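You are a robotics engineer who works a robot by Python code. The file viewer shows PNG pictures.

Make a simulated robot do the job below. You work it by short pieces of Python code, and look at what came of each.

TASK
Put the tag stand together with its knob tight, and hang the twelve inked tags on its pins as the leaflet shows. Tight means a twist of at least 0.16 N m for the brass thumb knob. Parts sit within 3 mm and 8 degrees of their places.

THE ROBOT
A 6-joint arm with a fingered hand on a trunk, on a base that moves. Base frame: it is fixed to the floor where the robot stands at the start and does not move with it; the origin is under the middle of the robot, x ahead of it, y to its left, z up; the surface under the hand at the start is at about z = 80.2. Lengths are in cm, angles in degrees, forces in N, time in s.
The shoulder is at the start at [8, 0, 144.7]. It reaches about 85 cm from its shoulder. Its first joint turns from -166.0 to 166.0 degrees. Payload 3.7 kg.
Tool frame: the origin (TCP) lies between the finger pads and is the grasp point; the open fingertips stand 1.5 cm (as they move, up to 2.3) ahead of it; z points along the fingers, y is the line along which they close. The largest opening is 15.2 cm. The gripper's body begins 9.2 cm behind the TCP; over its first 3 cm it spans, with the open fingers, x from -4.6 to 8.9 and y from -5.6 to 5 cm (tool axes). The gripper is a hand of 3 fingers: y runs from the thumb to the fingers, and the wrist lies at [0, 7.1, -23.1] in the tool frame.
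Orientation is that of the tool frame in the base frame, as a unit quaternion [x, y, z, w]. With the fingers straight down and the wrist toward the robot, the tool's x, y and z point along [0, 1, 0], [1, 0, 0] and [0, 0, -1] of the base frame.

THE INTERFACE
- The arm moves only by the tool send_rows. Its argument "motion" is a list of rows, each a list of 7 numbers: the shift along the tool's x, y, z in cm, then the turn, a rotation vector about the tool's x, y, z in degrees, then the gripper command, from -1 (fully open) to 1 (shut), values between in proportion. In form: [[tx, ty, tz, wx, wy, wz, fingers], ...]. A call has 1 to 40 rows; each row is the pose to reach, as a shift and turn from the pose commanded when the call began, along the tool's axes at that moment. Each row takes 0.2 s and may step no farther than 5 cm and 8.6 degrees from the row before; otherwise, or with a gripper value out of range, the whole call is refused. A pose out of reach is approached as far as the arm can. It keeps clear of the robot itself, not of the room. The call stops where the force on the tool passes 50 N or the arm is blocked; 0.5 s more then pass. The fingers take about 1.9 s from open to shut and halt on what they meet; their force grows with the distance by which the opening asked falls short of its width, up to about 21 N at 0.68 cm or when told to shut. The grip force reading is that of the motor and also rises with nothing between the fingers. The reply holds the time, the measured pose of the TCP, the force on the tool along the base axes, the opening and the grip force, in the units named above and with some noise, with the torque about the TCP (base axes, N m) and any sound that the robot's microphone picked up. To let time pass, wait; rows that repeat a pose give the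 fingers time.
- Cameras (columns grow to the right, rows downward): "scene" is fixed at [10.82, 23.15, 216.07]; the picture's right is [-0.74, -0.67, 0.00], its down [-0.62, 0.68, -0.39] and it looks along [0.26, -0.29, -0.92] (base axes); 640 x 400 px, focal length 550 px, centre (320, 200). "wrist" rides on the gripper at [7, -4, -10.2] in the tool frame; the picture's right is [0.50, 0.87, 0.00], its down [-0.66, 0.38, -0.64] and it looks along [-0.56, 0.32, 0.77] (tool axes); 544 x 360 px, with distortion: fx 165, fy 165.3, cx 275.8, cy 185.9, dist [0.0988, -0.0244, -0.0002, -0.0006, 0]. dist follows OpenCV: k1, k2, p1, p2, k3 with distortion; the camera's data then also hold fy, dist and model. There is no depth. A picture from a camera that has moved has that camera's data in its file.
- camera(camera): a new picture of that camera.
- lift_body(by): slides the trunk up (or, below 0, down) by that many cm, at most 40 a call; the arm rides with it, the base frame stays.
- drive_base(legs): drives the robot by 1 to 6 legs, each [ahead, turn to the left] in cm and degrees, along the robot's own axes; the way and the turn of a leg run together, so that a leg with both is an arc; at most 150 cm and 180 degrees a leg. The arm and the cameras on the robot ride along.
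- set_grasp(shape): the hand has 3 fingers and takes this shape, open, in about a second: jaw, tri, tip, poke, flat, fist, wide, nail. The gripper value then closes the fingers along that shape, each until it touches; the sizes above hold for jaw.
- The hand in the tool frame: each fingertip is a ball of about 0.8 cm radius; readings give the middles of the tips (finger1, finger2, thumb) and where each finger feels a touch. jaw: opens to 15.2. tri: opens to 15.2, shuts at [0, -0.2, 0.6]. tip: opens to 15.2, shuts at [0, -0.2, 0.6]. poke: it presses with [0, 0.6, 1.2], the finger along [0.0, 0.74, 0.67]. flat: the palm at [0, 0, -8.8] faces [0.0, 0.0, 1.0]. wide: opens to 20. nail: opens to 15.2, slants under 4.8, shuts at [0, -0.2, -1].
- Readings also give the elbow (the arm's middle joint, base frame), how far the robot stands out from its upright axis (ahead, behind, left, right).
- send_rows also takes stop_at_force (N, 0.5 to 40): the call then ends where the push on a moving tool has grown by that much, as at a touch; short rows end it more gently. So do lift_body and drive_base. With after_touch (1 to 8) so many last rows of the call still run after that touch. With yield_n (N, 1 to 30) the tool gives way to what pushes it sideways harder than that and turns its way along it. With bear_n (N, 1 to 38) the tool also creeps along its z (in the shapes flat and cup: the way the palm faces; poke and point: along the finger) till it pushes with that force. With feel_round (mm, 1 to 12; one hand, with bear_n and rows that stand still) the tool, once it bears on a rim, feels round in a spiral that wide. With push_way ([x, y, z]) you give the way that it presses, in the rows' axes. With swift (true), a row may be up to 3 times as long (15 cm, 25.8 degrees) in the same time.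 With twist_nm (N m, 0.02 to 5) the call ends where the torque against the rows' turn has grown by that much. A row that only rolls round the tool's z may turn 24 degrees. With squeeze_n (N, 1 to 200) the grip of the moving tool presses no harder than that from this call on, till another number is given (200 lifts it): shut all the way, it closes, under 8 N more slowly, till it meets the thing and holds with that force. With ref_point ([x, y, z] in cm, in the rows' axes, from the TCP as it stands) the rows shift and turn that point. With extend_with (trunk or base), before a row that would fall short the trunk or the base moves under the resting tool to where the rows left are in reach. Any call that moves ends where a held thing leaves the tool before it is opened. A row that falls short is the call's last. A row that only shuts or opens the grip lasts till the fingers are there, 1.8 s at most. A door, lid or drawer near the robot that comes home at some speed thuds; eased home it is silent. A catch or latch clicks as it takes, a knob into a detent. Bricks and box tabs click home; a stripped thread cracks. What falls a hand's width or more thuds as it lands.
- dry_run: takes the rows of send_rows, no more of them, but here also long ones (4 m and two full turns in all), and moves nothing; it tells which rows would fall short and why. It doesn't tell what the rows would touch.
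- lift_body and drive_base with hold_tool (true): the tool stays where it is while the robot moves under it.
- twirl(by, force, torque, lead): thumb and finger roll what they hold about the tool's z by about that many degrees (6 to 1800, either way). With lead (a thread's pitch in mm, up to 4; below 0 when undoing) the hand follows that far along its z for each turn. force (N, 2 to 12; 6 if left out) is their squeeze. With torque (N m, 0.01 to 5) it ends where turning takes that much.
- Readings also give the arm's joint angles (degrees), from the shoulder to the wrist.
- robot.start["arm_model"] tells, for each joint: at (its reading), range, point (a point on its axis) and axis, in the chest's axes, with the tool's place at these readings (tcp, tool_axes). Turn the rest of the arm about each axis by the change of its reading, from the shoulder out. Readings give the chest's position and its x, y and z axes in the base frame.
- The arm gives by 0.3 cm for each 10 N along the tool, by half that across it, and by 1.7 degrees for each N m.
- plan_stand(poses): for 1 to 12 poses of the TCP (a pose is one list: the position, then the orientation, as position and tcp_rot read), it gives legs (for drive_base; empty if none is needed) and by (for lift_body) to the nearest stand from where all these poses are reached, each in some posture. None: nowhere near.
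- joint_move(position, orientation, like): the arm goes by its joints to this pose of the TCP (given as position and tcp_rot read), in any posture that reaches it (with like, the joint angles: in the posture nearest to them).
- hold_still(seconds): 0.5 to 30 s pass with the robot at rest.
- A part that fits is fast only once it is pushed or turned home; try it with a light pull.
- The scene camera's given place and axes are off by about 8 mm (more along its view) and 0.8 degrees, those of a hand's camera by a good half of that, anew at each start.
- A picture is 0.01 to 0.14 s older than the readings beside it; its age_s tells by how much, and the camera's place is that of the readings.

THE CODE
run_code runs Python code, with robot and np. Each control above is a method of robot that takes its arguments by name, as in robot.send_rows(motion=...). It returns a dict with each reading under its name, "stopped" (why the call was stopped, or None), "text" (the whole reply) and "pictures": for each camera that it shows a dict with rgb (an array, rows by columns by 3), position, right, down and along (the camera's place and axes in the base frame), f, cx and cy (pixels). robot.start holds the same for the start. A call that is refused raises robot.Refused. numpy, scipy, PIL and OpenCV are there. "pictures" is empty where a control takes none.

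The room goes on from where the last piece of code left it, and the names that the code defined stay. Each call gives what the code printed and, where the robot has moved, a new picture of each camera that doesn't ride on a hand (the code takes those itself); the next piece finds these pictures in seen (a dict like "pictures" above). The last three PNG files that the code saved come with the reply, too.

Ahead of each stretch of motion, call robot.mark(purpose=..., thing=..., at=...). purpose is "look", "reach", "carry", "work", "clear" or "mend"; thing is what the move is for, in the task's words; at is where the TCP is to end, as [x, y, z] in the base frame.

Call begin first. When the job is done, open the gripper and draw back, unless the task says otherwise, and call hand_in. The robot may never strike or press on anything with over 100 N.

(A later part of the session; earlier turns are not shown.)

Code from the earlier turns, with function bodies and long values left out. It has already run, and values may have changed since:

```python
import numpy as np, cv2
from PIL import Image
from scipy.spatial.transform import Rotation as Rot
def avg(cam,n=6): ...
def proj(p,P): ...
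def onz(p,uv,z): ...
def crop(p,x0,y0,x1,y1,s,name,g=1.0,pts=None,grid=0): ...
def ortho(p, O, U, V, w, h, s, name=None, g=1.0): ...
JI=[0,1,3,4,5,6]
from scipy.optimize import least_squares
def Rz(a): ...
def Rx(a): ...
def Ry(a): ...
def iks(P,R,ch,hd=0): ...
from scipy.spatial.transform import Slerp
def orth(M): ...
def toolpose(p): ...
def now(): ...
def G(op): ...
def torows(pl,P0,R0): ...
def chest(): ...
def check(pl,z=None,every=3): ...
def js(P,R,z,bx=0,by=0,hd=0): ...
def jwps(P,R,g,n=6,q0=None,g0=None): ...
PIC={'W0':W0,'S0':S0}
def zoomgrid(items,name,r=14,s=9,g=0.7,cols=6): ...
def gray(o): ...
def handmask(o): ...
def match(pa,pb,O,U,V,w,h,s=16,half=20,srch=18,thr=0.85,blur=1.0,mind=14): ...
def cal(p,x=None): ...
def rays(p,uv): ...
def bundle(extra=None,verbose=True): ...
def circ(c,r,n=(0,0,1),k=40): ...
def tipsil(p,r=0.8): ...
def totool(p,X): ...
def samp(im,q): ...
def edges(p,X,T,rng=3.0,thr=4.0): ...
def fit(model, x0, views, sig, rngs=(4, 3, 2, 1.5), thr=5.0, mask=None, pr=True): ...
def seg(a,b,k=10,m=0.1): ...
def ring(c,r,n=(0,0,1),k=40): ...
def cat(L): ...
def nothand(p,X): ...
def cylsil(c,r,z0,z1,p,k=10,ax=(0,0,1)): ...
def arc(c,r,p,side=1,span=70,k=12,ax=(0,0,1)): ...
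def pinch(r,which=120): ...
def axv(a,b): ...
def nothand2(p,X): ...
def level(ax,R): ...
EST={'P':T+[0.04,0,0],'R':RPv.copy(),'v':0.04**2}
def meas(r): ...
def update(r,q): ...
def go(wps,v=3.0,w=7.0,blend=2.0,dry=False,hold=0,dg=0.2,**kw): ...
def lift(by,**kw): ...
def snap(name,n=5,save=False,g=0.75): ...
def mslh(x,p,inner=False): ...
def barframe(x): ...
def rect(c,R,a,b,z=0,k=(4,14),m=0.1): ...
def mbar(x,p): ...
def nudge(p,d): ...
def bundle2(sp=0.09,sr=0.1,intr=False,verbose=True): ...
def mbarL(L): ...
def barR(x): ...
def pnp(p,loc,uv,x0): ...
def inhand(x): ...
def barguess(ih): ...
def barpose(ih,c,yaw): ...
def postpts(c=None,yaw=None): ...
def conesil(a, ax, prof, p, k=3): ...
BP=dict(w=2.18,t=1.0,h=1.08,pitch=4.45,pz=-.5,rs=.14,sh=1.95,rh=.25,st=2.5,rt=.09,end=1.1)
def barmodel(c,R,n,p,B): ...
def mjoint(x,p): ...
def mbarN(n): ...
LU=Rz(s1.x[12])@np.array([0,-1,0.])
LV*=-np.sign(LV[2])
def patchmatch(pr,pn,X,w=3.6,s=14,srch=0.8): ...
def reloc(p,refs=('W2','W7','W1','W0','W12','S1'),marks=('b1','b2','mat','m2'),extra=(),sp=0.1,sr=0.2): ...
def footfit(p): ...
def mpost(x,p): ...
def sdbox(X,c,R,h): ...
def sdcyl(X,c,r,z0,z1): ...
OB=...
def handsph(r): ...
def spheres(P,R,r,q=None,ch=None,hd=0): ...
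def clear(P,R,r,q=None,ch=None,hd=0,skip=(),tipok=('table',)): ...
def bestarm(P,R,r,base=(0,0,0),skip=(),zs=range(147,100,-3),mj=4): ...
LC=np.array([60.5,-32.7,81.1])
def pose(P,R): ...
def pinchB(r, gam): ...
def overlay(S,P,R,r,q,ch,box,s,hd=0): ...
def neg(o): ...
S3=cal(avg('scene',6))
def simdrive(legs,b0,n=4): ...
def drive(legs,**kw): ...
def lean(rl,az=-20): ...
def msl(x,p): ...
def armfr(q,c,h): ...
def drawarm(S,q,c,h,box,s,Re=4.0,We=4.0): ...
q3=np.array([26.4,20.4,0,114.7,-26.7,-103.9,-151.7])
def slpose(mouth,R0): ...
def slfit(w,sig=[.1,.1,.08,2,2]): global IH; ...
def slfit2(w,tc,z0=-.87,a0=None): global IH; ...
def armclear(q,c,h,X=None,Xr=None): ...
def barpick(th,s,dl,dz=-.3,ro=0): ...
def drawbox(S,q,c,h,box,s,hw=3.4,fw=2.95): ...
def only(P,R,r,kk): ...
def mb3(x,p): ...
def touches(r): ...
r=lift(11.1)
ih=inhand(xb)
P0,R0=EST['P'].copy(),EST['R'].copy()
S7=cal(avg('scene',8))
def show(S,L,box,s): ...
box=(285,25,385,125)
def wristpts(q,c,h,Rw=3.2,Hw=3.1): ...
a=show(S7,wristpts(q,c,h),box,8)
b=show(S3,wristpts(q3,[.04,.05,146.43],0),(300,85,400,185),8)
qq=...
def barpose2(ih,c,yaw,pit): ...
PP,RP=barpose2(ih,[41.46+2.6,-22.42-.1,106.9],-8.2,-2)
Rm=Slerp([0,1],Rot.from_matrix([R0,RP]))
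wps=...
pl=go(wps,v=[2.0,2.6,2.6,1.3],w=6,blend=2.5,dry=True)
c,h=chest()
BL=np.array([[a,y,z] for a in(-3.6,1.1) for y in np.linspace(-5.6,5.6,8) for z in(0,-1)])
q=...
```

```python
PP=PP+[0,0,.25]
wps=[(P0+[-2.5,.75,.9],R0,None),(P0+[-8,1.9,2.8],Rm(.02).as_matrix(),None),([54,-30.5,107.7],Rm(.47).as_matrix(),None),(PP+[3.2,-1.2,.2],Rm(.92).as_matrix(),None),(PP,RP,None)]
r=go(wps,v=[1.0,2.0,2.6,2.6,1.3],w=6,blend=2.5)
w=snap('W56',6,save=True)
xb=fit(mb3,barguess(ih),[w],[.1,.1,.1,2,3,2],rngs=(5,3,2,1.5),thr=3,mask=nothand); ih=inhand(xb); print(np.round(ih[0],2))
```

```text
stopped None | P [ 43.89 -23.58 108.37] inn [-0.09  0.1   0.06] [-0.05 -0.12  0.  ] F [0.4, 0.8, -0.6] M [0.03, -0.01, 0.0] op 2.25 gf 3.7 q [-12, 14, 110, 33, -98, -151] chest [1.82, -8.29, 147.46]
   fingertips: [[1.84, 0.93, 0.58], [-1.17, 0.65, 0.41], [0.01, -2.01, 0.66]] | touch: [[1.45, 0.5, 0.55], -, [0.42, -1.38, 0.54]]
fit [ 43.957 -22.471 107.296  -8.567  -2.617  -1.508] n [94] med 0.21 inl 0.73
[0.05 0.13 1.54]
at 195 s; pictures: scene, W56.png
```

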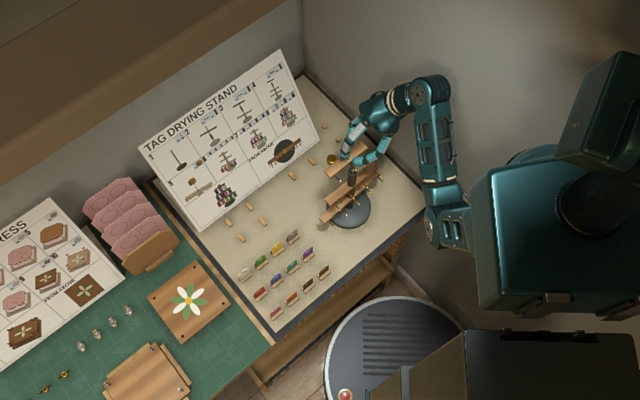

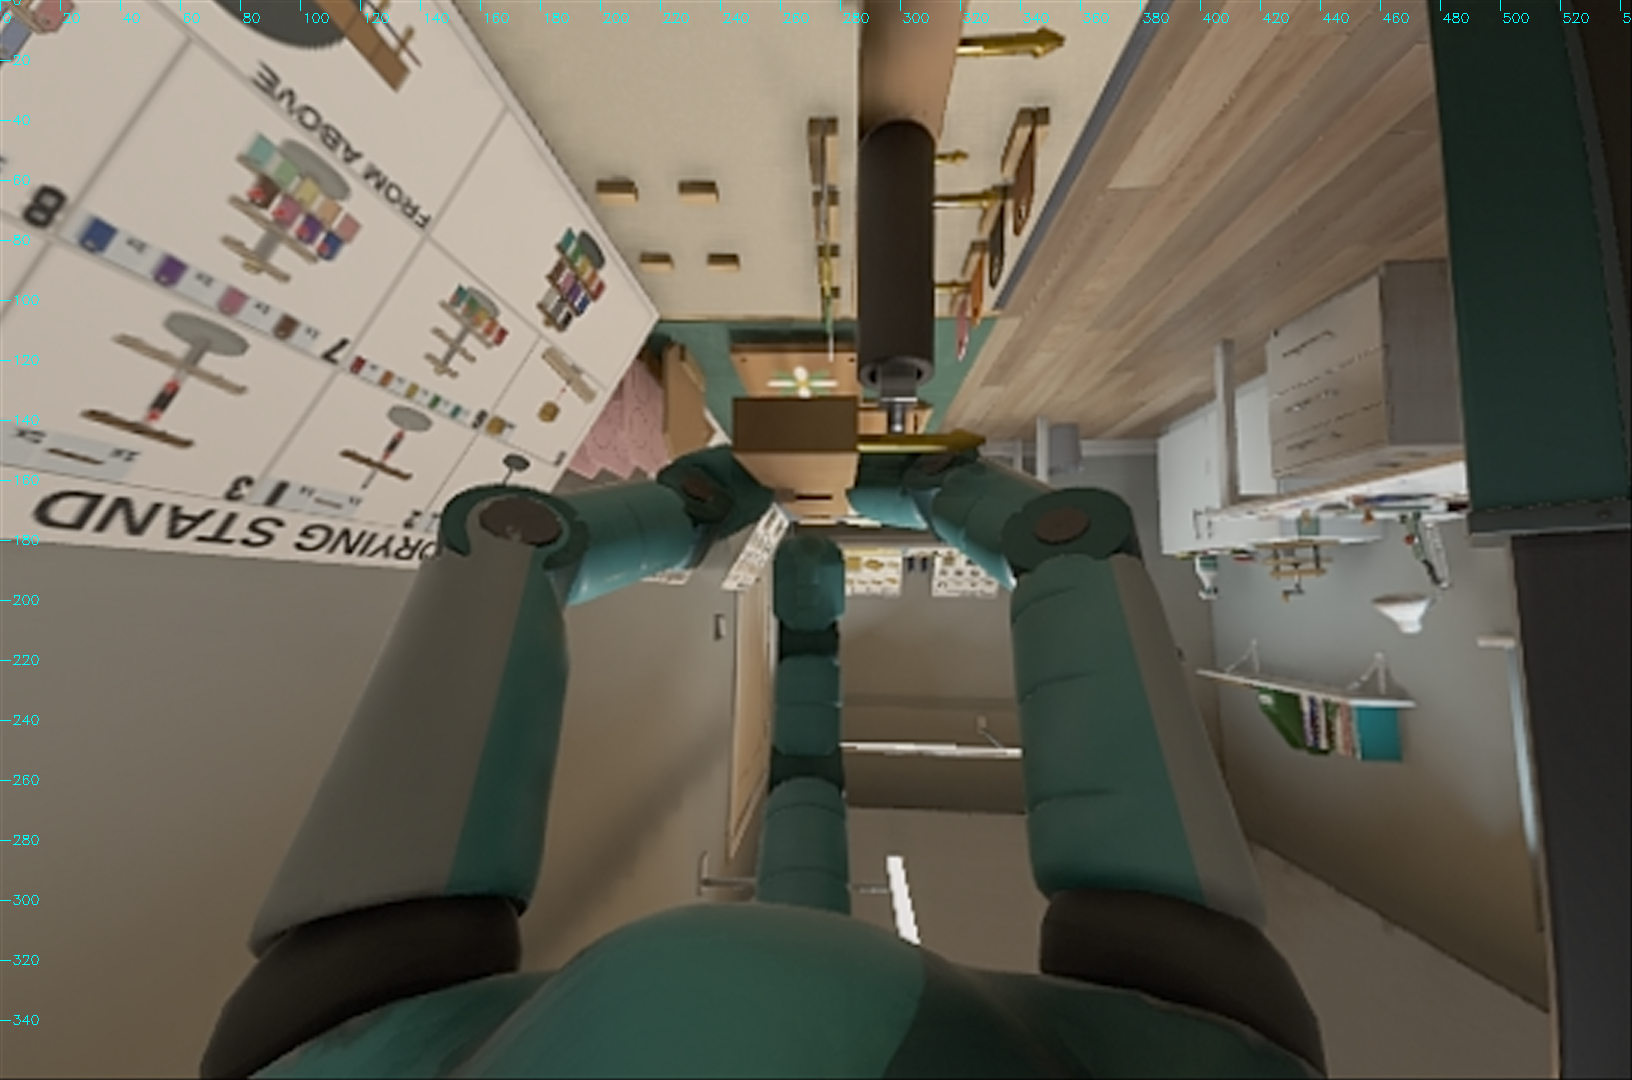

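```python
w=cal(PIC['W56']); S8=cal(avg('scene',12))
def mstud(x,p):
    c=np.array([x[0],x[1],0]); z=x[2]
    return cat([cylsil(c+[0,0,z],.3,-.85,-.25,p,5),cylsil(c+[x[3],x[4],z-1.75],1.06,-5.8,-.5,p,14),arc(c+[x[3],x[4],z-1.75],1.06,p,-1,85,14),arc(c+[x[3],x[4],z-1.75-6.15],1.06,p,1,60,14)])
xs=fit(mstud,[41.46,-22.42,105.4,0,0],[w],[.3,.3,.05,.02,.02],rngs=(4,3,2,1.2),mask=nothand)
a=crop(w,235,30,335,185,6,None,g=0.6,pts=np.vstack([mstud(xs,w)[0],postpts(xs[:2]),mb3(xb,w)[0]]))
b=crop(S8,318,135,388,212.5,12,None,g=0.6,pts=np.vstack([postpts(xs[:2]),barmodel(xb[:3],barR(xb),3,S8,BP)[0][:88],circ(np.r_[xs[:2],103.65],1.06)]))
Image.fromarray(np.hstack([a,b])).save('a.png'); crop(S8,318,135,388,212.5,12,'b.png',g=0.6);
```

```text
fit [ 41.608 -22.528 105.544   0.014  -0.002] n [64] med 0.18 inl 0.78
at 195 s; pictures: a.png, b.png
```

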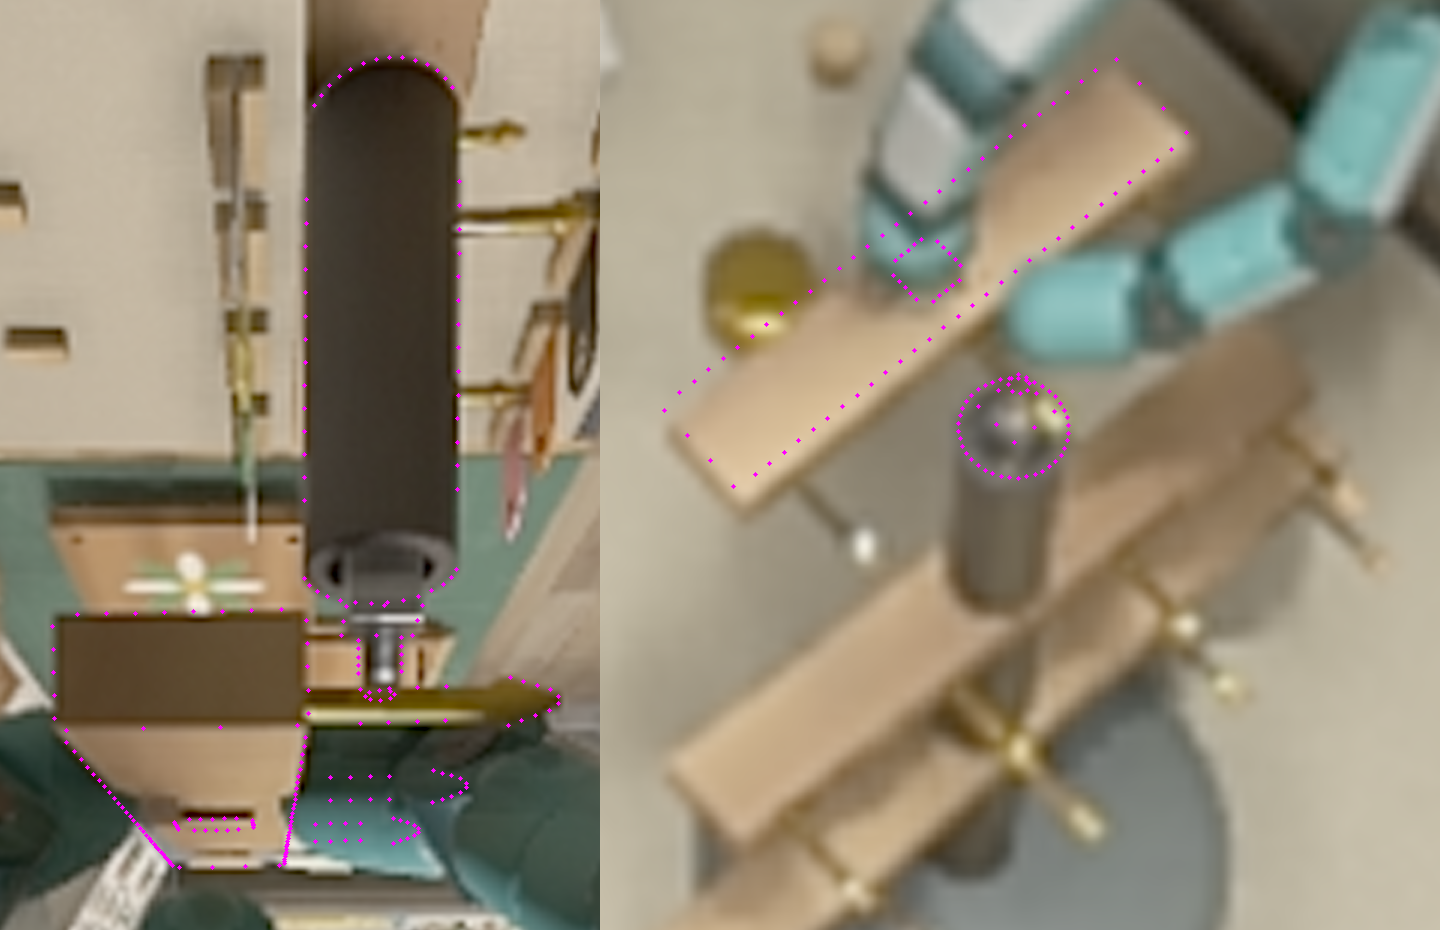

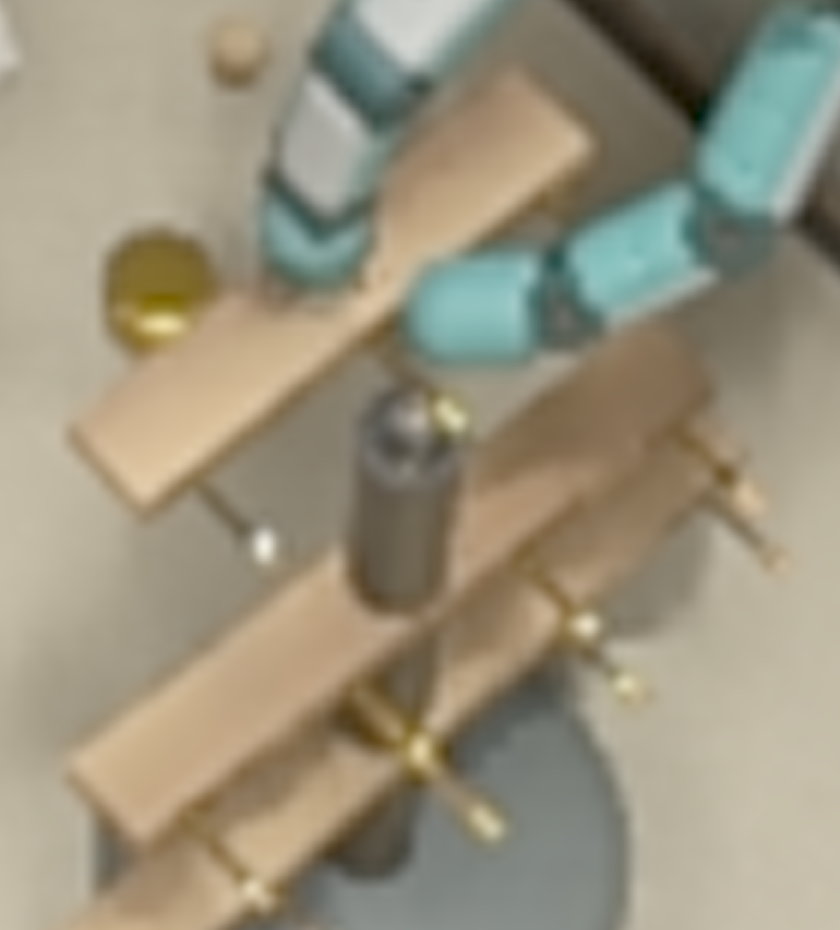

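```python
L3=4.386+1.219
def mb3w(x,p):
    c=np.array(x[:3]); R=barR(x); f=lambda a,y,z:c+R@[a,y,z]; W=1.09
    o=[seg(f(-W,-L3,-1),f(W,-L3,-1),10),seg(f(-W,-L3,0),f(W,-L3,0),10),seg(f(W,-L3,0),f(W,-L3,-1),6),seg(f(-W,-L3,0),f(-W,-L3,-1),6),
       seg(f(W,-L3,0),f(W,-2.5,0),10),seg(f(-W,-L3,0),f(-W,-2.5,0),10),seg(f(W,1,0),f(W,L3,0),5),seg(f(-W,1,0),f(-W,L3,0),5),seg(f(-W,L3,0),f(W,L3,0),8)]
    a=f(-W,-4.386,BP['pz']); m,_=conesil(a,-R[:,0],[((.4,BP['rs']),(1.6,BP['rs']))],p,5)
    return cat(o+[m])
def mb3s(x,p):
    c=np.array(x[:3]); R=barR(x); f=lambda a,y,z:c+R@[a,y,z]; W=1.09
    return cat([seg(f(W,2.2,0),f(W,L3,0),8),seg(f(W,-L3,0),f(W,-3.2,0),6),seg(f(-W,-L3,0),f(W,-L3,0),8,.2),seg(f(-W,L3,0),f(W,L3,0),8,.2),seg(f(-W,-L3,0),f(-W,-2.5,0),6),seg(f(-W,1,0),f(-W,L3,0),8)])
pw=np.array([[55,617],[304,613],[57,722],[305,721],[217,815],[178,851],[284,851]])/6+[235,30]
X3=np.array([[1.09,-L3,-1],[-1.09,-L3,-1],[1.09,-L3,0],[-1.09,-L3,0],[0,0,0],[1.09,L3,0],[-1.09,L3,0]])
s=least_squares(lambda x:(proj(w,x[:3]+X3@barR(x).T)-pw).ravel(),xb); print(np.round(s.x,2),np.round(s.fun,1))
xw=fit(mb3w,s.x,[w],[.1,.2,.1,2,2,2],rngs=(1.2,1.0),thr=2)
ps=np.array([[70,433],[143,510],[517,67],[592,143]])/12+[318,135]
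X4=np.array([[1.09,L3,0],[-1.09,L3,0],[1.09,-L3,0],[-1.09,-L3,0]])
print('scene corners',np.round([onz(S8,u,(xw[:3]+barR(xw)@X)[2]) for u,X in zip(ps,X4)],2), np.round(np.mean([onz(S8,u,(xw[:3]+barR(xw)@X)[2]) for u,X in zip(ps,X4)],0),2))
xsb=fit(mb3s,xw,[S8],[.3,.3,.005,2,.01,.01],rngs=(2,1.5,1),thr=2)
def mslv(x,p):
    c=np.array([x[0],x[1],x[2]]); return cat([cylsil(c,1.06,-5.6,-.8,p,12),arc(c-[0,0,6.15],1.06,p,1,75,14)])
xss=fit(mslv,[41.55,-22.45,xs[2]-1.8],[S8],[.3,.3,.005],rngs=(2,1.5,1),thr=2)
a=crop(w,235,100,335,185,7,None,g=0.6,pts=mb3w(xw,w)[0])
b=crop(S8,318,135,378,194.5,10,None,g=0.6,pts=np.vstack([mb3s(xsb,S8)[0],mslv(xss,S8)[0]]))
Image.fromarray(np.hstack([a,b])).save('a.png')
print('wrist rel',np.round(xw[:2]-xs[:2],2),'scene rel',np.round(xsb[:2]-xss[:2],2))
```

```text
[ 43.98 -22.25 107.09  -8.22  -3.87  -0.7 ] [ 0.3 -0.7 -0.2 -0.5  0.3  0.7 -0.3  0.5 -0.2 -0.3 -0.1  0.2  0.2  0.1]
fit [ 43.954 -22.462 107.204  -8.489  -3.497  -0.974] n [79] med 0.11 inl 0.89
scene corners [[ 45.43 -16.87 106.88]
 [ 43.38 -16.59 106.84]
 [ 44.   -28.04 107.56]
 [ 41.9  -27.75 107.53]] [ 43.68 -22.31 107.2 ]
fit [ 43.72  -22.379 107.204  -8.242  -3.496  -0.974] n [44] med 0.1 inl 0.91
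fit [ 41.522 -22.396 103.744] n [38] med 0.09 inl 1.0
wrist rel [2.35 0.07] scene rel [2.2  0.02]
at 195 s; pictures: a.png
```

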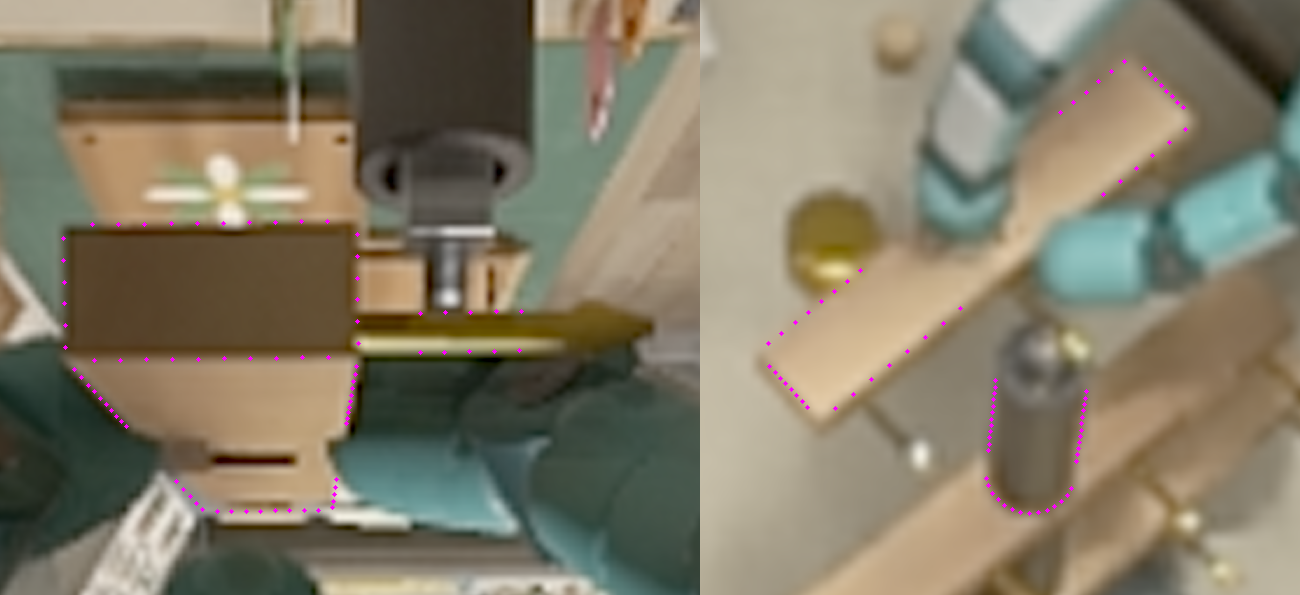

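```python
def blob(p,uv,r=2):
    g=p['rgb'].astype(float).sum(2); x,y=int(uv[0]),int(uv[1]); a=g[y-r:y+r+1,x-r:x+r+1]; j,i=np.unravel_index(a.argmax(),a.shape); x+=i-r; y+=j-r
    a=g[y-1:y+2,x-1:x+2]; a=np.maximum(a-a.min(),0)**2; J,I=np.mgrid[-1:2,-1:2]; return np.array([x+.5+(a*I).sum()/a.sum(),y+.5+(a*J).sum()/a.sum()])
for n,uvs,z in[('3',[(263,545),(448,412)],None),('4',[(258,890),(420,750),(585,625),(735,490)],97.55-.3),('5',[(485,822),(628,685),(775,560)],90.3-.3)]:
    for i,u in enumerate(uvs):
        u=np.array(u)/12+[318,135]; b=blob(S8,u)
        zz=z if z else (xw[:3]+barR(xw)@[-3.2,4.39*(1-i),-.3])[2]-.07
        X=onz(S8,b,zz); print(n,np.round(u,1),np.round(b,1),np.round(Rz(7.9)@(X-np.r_[xss[:2],0]),2))
print(np.round(Rz(7.9)@np.r_[xw[:2]-xs[:2],0],2),np.round(Rz(7.9)@np.r_[xsb[:2]-xss[:2],0],2))
```

```text
3 [339.9 180.4] [340.5 180.9] [ -1.01   4.64 106.51]
3 [355.3 169.3] [356.3 170.2] [ -1.39   0.29 106.78]
4 [339.5 209.2] [339.6 209.6] [-3.47  6.66 97.25]
4 [353.  197.5] [353.5 198.1] [-3.4   2.19 97.25]
4 [366.8 187.1] [367.3 187.6] [-3.49 -2.18 97.25]
4 [379.2 175.8] [380.9 176.7] [-3.49 -6.61 97.25]
5 [358.4 203.5] [359.1 204.1] [-3.49 -0.16 90.  ]
5 [370.3 192.1] [370.7 192.6] [-3.04 -4.53 90.  ]
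5 [382.6 181.7] [385.  183.7] [-3.6  -8.98 90.  ]
[2.32 0.39 0.  ] [2.18 0.32 0.  ]
at 195 s; pictures: none, as the robot has not moved
```

```python
xb=xw.copy(); ih=inhand(xb)
tgt=xb[:3]-Rz(-7.9)@[2.32,.29,0]
def barpose3(ih,c,yaw,pit,rol=0):
    R=Rz(yaw)@Rx(pit)@Ry(rol)@ih[1].T; return np.array(c)-R@ih[0],R
P1,R1=barpose3(ih,tgt-[0,0,.15],-8.1,-2.4,-.2); P2=P1-[0,0,1.25]
c,h=chest(); qq=iks(P2,R1,c,h)[0]; print(min(OB['wall'](X).min() for X in wristpts(qq,c,h)))
r=go([(P1,R1,None),(P2,R1,None)],v=[.8,.4],blend=1,stop_at_force=2)
w=snap('W57',6); S9=cal(avg('scene',12))
xw=fit(mb3w,barguess(ih),[w],[.05,.05,.05,1,1,1],rngs=(1.5,1.0),thr=2)
def mslv2(x,p):
    c=np.array(x[:3]); return cat([cylsil(c,1.06,-5.8,-.5,p,14),arc(c-[0,0,6.15],1.06,p,1,60,14)])
xs2=fit(mslv2,[xs[0],xs[1],xs[2]-1.75],[w],[.2,.2,.02],rngs=(3,2,1.2))
xs1=fit(mslv2,[xs[0],xs[1],xs[2]-1.75],[cal(PIC['W56'])],[.2,.2,.02],rngs=(3,2,1.2))
print('wrist rel',np.round(Rz(7.9)@(xw[:3]-xs2),2))
a=crop(w,225,50,335,185,6,None,g=0.6,pts=np.vstack([mb3w(xw,w)[0],mslv2(xs2,w)[0]]))
b=crop(S9,318,140,388,207.5,12,None,g=0.6)
Image.fromarray(np.hstack([a,b])).save('a.png')
```

```text
0.7962534704876532
stopped None | P [ 41.58 -23.55 106.97] inn [0.02 0.04 0.05] [-0.12  0.3   0.04] F [0.6, -0.1, -0.1] M [-0.02, -0.03, -0.01] op 2.24 gf 3.9 q [-10, 11, 111, 34, -98, -153] chest [1.83, -8.3, 147.46]
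   fingertips: [[1.84, 0.93, 0.58], [-1.17, 0.65, 0.41], [0.01, -2.01, 0.66]] | touch: [[1.47, 0.57, 0.59], -, [0.39, -1.41, 0.58]]
fit [ 41.581 -22.376 105.859  -7.698  -2.3    -0.129] n [79] med 0.14 inl 0.86
fit [ 41.515 -22.603 103.794] n [42] med 0.07 inl 0.88
fit [ 41.624 -22.543 103.803] n [41] med 0.12 inl 0.83
wrist rel [0.03 0.23 2.06]
at 197 s; pictures: scene, a.png
```

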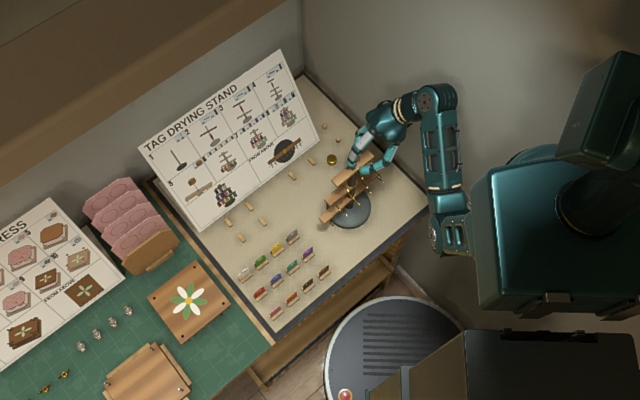

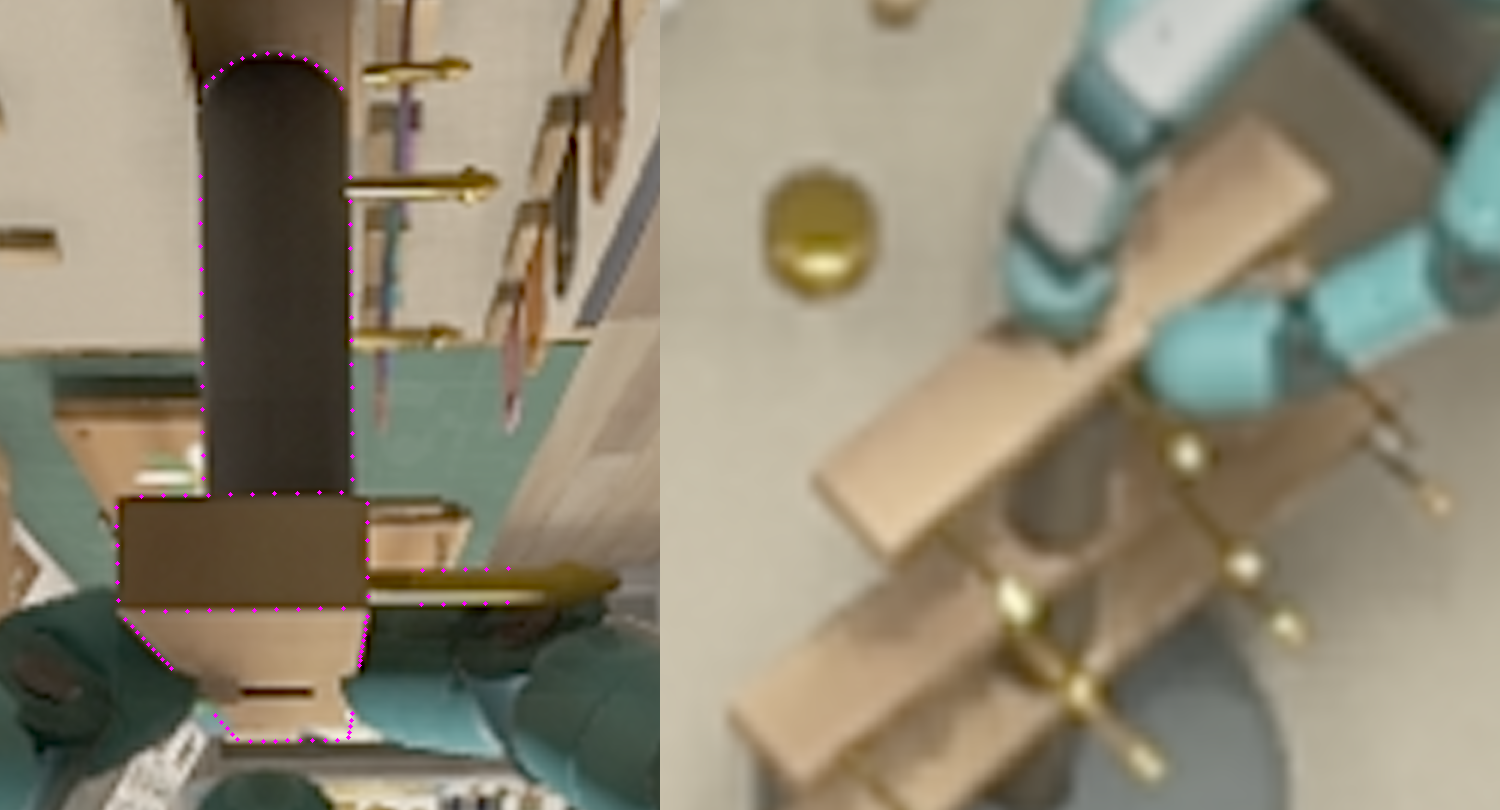

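```python
xsb2=fit(mb3s,np.r_[xw[:3]+[-.2,.05,0],xw[3:]],[S9],[.3,.3,.005,2,.01,.01],rngs=(2,1.5,1),thr=2)
print('scene edges',np.round(Rz(7.9)@np.r_[xsb2[:2]-xss[:2],0],2))
for i,u in enumerate([(1017-660,605),(1187-660,455)]):
    u=np.array(u)/12+[318,140]; b=blob(S9,u); zz=(xw[:3]+barR(xw)@[-3.2,4.39*(1-i),-.3])[2]-.07
    print(np.round(Rz(7.9)@(onz(S9,b,zz)-np.r_[xss[:2],0]),2))
# length-wise: ends of the held arm against the ends of the 4-pin arm, same kind of edges
def m4s(x,p):
    c=np.array(x[:3]); R=barR(x); f=lambda a,y,z:c+R@[a,y,z]; W=1.09; L=6.58+1.219
    return cat([seg(f(W,3,0),f(W,L,0),8),seg(f(-W,L,0),f(W,L,0),8,.2),seg(f(-W,3,0),f(-W,L,0),8)])
def m3l(x,p):
    c=np.array(x[:3]); R=barR(x); f=lambda a,y,z:c+R@[a,y,z]; W=1.09; L=L3
    return cat([seg(f(W,2,0),f(W,L,0),8),seg(f(-W,L,0),f(W,L,0),8,.2),seg(f(-W,2,0),f(-W,L,0),8)])
x4=fit(m4s,[41.5,-22.4,97.6,-7.9,0,0],[S9],[.3,.3,.005,.2,.01,.01],rngs=(2,1.5,1),thr=2)
x3=fit(m3l,xsb2,[S9],[.3,.3,.005,.2,.01,.01],rngs=(2,1.5,1),thr=2)
print('left ends',np.round(Rz(7.9)@(x3[:3]-x4[:3]),2))
```

```text
fit [ 41.544 -22.279 105.859  -7.665  -2.3    -0.129] n [44] med 0.09 inl 0.98
scene edges [0.01 0.12 0.  ]
[ -3.47   4.53 105.31]
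[ -3.4    0.11 105.48]
fit [ 41.46  -22.395  97.6    -7.902  -0.     -0.   ] n [24] med 0.21 inl 0.79
fit [ 41.528 -22.272 105.859  -7.669  -2.3    -0.129] n [24] med 0.22 inl 1.0
left ends [0.05 0.13 8.26]
at 197 s; pictures: none, as the robot has not moved
```

```python
ih=inhand(xw); P0=EST['P'].copy(); d=Rz(-7.9)@[-.02,-.115,0]
r=go([(P0+d-[0,0,.08],None,None),(P0+d-[0,0,.1],None,None),(P0+d-[0,0,.75],None,None)],v=[.15,.02,.17],blend=0,stop_at_force=2.2)
w=snap('W58',6); S9=cal(avg('scene',10))
xw=fit(mb3w,barguess(ih),[w],[.1,.1,.2,2,4,2],rngs=(4,2.5,1.5,1.0),thr=2); print(np.round(ih[0],2),np.round(inhand(xw)[0],2))
x3=fit(m3l,np.r_[41.5,-22.4,xw[2],xw[3:]],[S9],[.3,.3,.005,.2,.01,.01],rngs=(2,1.5,1),thr=2); print('left ends',np.round(Rz(7.9)@(x3[:3]-x4[:3]),2))
a=crop(w,225,50,335,185,6,None,g=0.6,pts=mb3w(xw,w)[0])
b=crop(S9,318,140,388,207.5,12,None,g=0.6)
Image.fromarray(np.hstack([a,b])).save('a.png')
```

```text
stopped None | P [ 41.56 -23.63 106.22] inn [ 0.04  0.1  -0.01] [-0.07  0.18  0.01] F [-1.8, -1.0, -0.4] M [-0.02, 0.03, -0.01] op 2.25 gf 3.8 q [-10, 11, 110, 34, -97, -154] chest [1.72, -8.27, 147.38]
   fingertips: [[1.84, 0.93, 0.58], [-1.17, 0.65, 0.41], [0.01, -2.01, 0.66]] | touch: [[1.52, 0.52, 0.6], -, [0.39, -1.41, 0.53]]
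fit [ 41.52  -22.483 105.1    -6.379  -1.541   1.578] n [80] med 0.11 inl 0.89
[0.09 0.17 1.61] [0.13 0.18 1.58]
fit [ 41.484 -22.413 105.1    -6.388  -1.541   1.578] n [24] med 0.2 inl 1.0
left ends [ 0.03 -0.01  7.5 ]
at 199 s; pictures: scene, a.png
```

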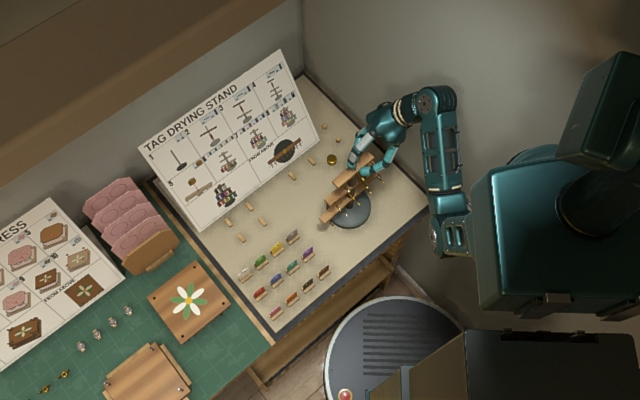

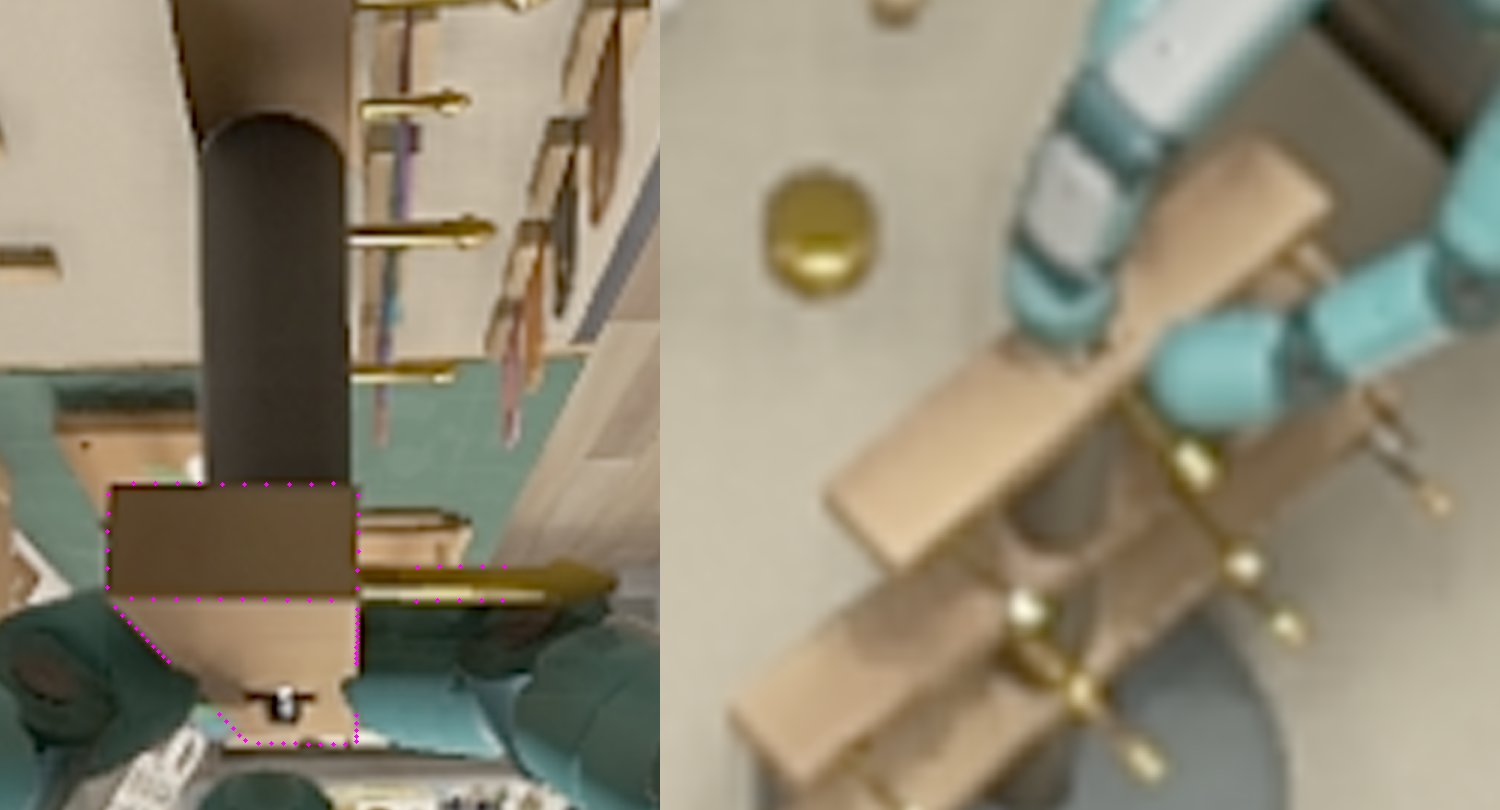

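```python
ih=inhand(xw); P0=EST['P'].copy()
r=go([(P0+[-.07,-.02,-.33],None,None)],v=.12,blend=0,stop_at_force=3)
w=snap('W59',6); S9=cal(avg('scene',10))
xw=fit(mb3w,barguess(ih),[w],[.1,.1,.2,2,4,2],rngs=(4,2.5,1.5,1.0),thr=2); print(np.round(ih[0],2),np.round(inhand(xw)[0],2))
xs2=fit(mslv2,[xs[0],xs[1],xs[2]-1.75],[w],[.2,.2,.02],rngs=(3,2,1.2))
a=crop(w,225,50,335,185,6,None,g=0.6,pts=mb3w(xw,w)[0])
b=crop(S9,318,140,388,207.5,12,None,g=0.6)
Image.fromarray(np.hstack([a,b])).save('a.png')
```

```text
stopped None | P [ 41.51 -23.68 105.91] inn [ 0.07 -0.1   0.06] [-0.02  0.04  0.01] F [0.6, -0.3, 0.2] M [0.01, -0.01, 0.02] op 2.25 gf 4.0 q [-10, 11, 109, 34, -97, -155] chest [1.75, -8.25, 147.38]
   fingertips: [[1.78, 1.13, 0.56], [-1.17, 0.65, 0.41], [0.01, -2.01, 0.66]] | touch: [[1.55, 0.42, 0.62], -, [0.46, -1.36, 0.67]]
fit [ 41.502 -22.48  104.667  -6.912  -1.786   1.047] n [54] med 0.18 inl 0.69
[0.13 0.18 1.58] [0.16 0.14 1.71]
fit [ 41.471 -22.652 103.792] n [34] med 0.13 inl 0.76
at 200 s; pictures: scene, a.png
```

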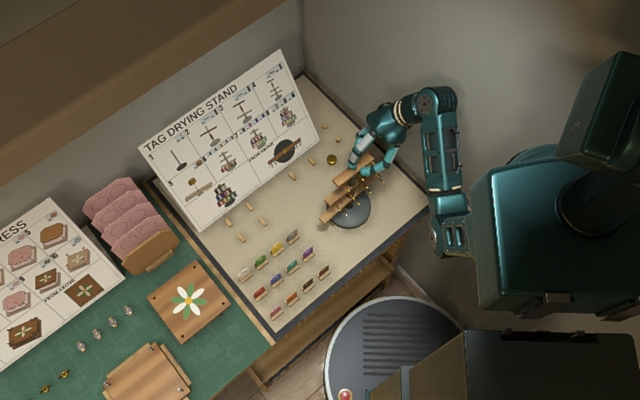

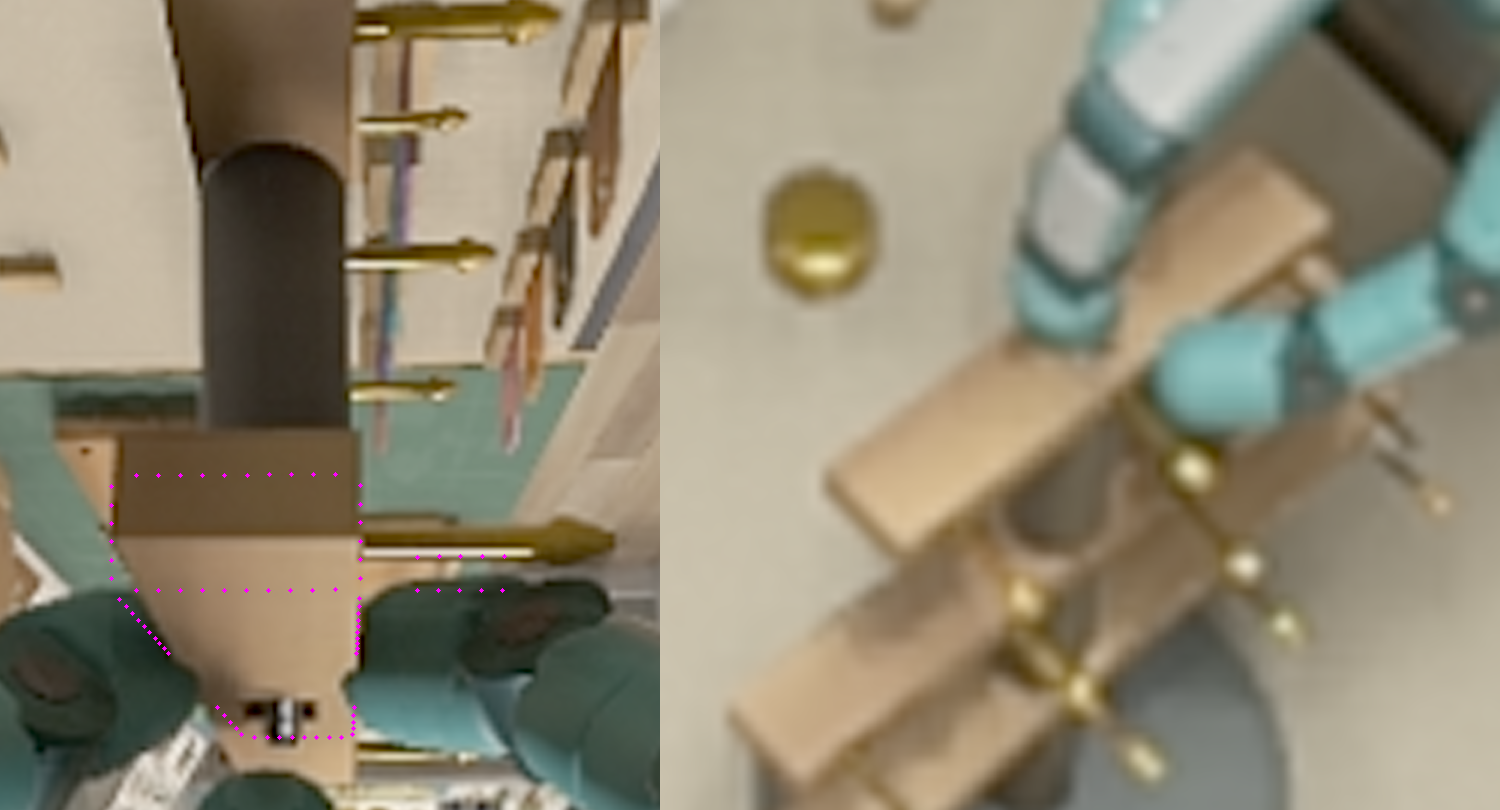

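```python
P0=EST['P'].copy()
robot.mark(purpose='clear',thing='3-pin arm',at=list(map(float,P0+[0,.3,3.2])))
r=go([(None,None,G(3.6)),(P0+[0,0,.25],None,None),(P0+[0.05,.4,3.2],None,None)],v=[1,.15,1.3],blend=1,dg=.15)
w=snap('W60',6); S9=cal(avg('scene',10))
xw=fit(mb3w,[41.5,-22.5,104.8,-7,0,0],[w],[.2,.2,.2,3,3,2],rngs=(6,4,2.5,1.5,1.0),thr=2)
xs2=fit(mslv2,[41.5,-22.55,103.8],[w],[.2,.2,.02],rngs=(3,2,1.2))
a=crop(w,220,20,330,155,6,None,g=0.6,pts=mb3w(xw,w)[0])
b=crop(S9,318,140,388,207.5,12,None,g=0.6)
Image.fromarray(np.hstack([a,b])).save('a.png')
```

```text
stopped None | P [ 41.57 -23.3  109.04] inn [ 0.03 -0.06 -0.19] [-0.1   0.06 -0.01] F [-0.1, 0.0, -0.2] M [0.02, 0.02, -0.01] op 3.63 gf 0.0 q [-10, 13, 114, 34, -102, -151] chest [1.76, -8.27, 147.38]
   fingertips: [[2.21, 1.29, 0.6], [-2.23, 1.32, 0.61], [0.06, -2.63, 0.64]]
fit [ 41.471 -22.524 104.75   -5.715  -0.033  -1.177] n [80] med 0.19 inl 0.9
fit [ 41.509 -22.567 103.803] n [31] med 0.14 inl 0.84
at 202 s; pictures: scene, a.png
```

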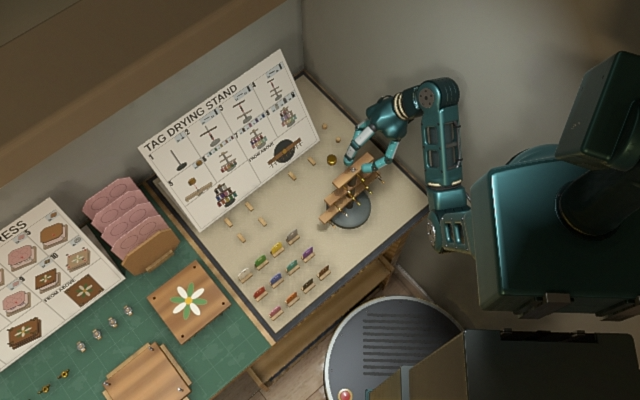

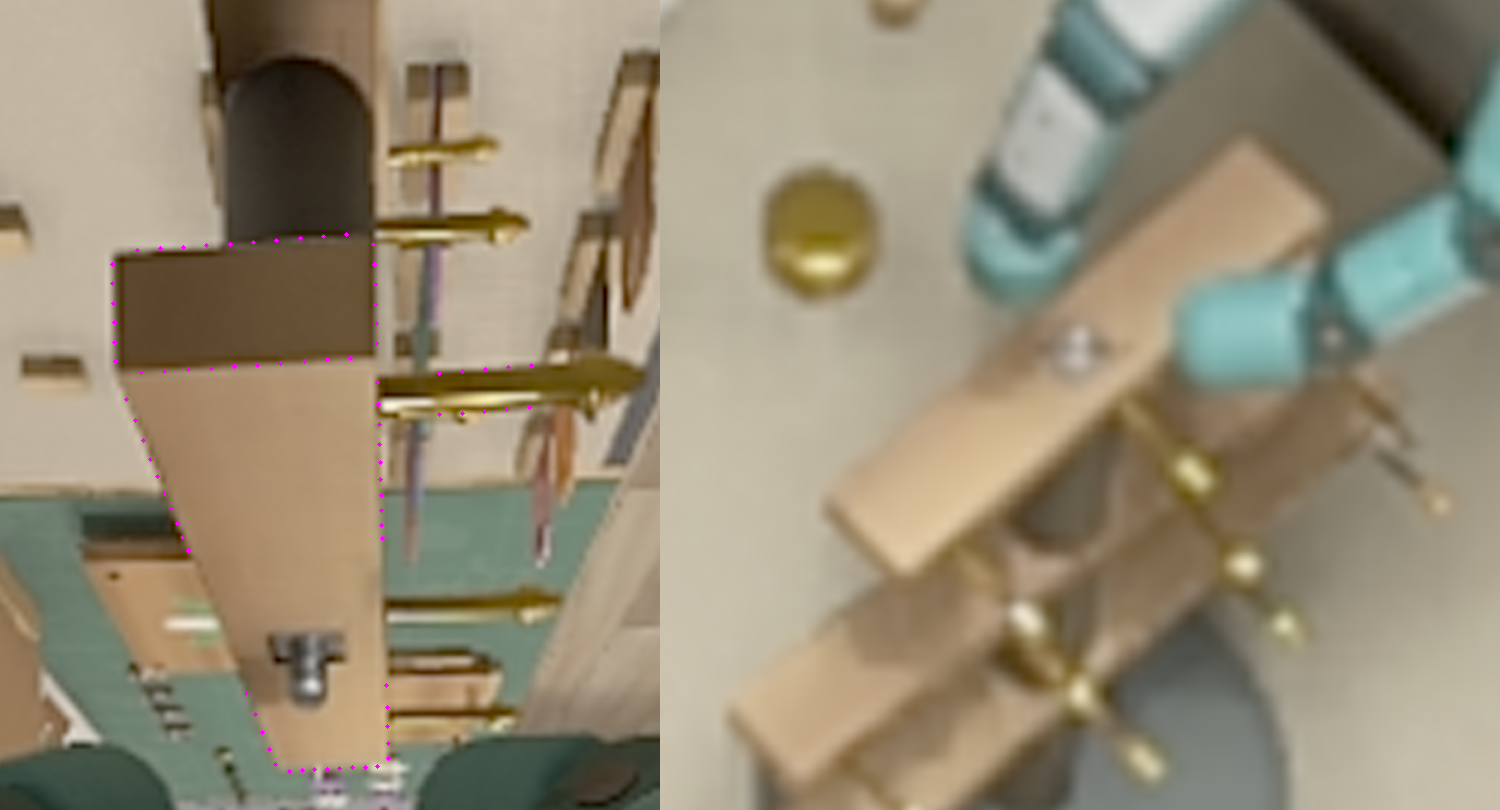

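```python
K0=np.array([54.13,-30.06,82.0]); its=[]
for k in PIC:
    if k[0]!='W': continue
    p=cal(PIC[k]); u=proj(p,K0)
    if 25<u[0]<520 and 22<u[1]<338 and nothand(p,K0[None])[0]: its.append((np.linalg.norm(p['position']-K0),k,p,u))
its.sort(key=lambda a:a[0]); print([(round(a[0]),a[1]) for a in its])
zoomgrid([(p,u,k) for d,k,p,u in its[:10]],'a.png',r=28,s=6,cols=5)
# leaflet panel 5
best=[]
P5=LC-LU*36.3-LV*11.5
for k in PIC:
    if k[0]!='W': continue
    p=cal(PIC[k]); u=proj(p,P5)
    if 25<u[0]<520 and 22<u[1]<338 and nothand(p,P5[None])[0]: best.append((np.linalg.norm(p['position']-P5),k,p))
best.sort(key=lambda a:a[0]); print([(round(a[0]),a[1]) for a in best[:8]])
Image.fromarray(np.hstack([ortho(p,LC-LU*41.6-LV*18,LU,LV,11,13,36,None,g=0.7) for d,k,p in best[:4]])).save('b.png')
```

```text
[(16, 'W40'), (16, 'W39'), (17, 'W4'), (17, 'W24'), (17, 'W5'), (18, 'W6'), (21, 'W23'), (22, 'W38'), (24, 'W3'), (25, 'W11'), (30, 'W28'), (31, 'W21'), (31, 'W22'), (31, 'W33'), (33, 'W2'), (34, 'W0'), (34, 'W45'), (35, 'W44'), (36, 'W20'), (38, 'W19'), (38, 'W32'), (39, 'W31'), (39, 'W18'), (39, 'W37'), (40, 'W43'), (40, 'W36'), (41, 'W42'), (41, 'W34'), (41, 'W35')]
[(13, 'W13'), (13, 'W14'), (14, 'W15'), (17, 'W17'), (17, 'W16'), (22, 'W30'), (22, 'W29'), (34, 'W1')]
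at 202 s; pictures: a.png, b.png
```

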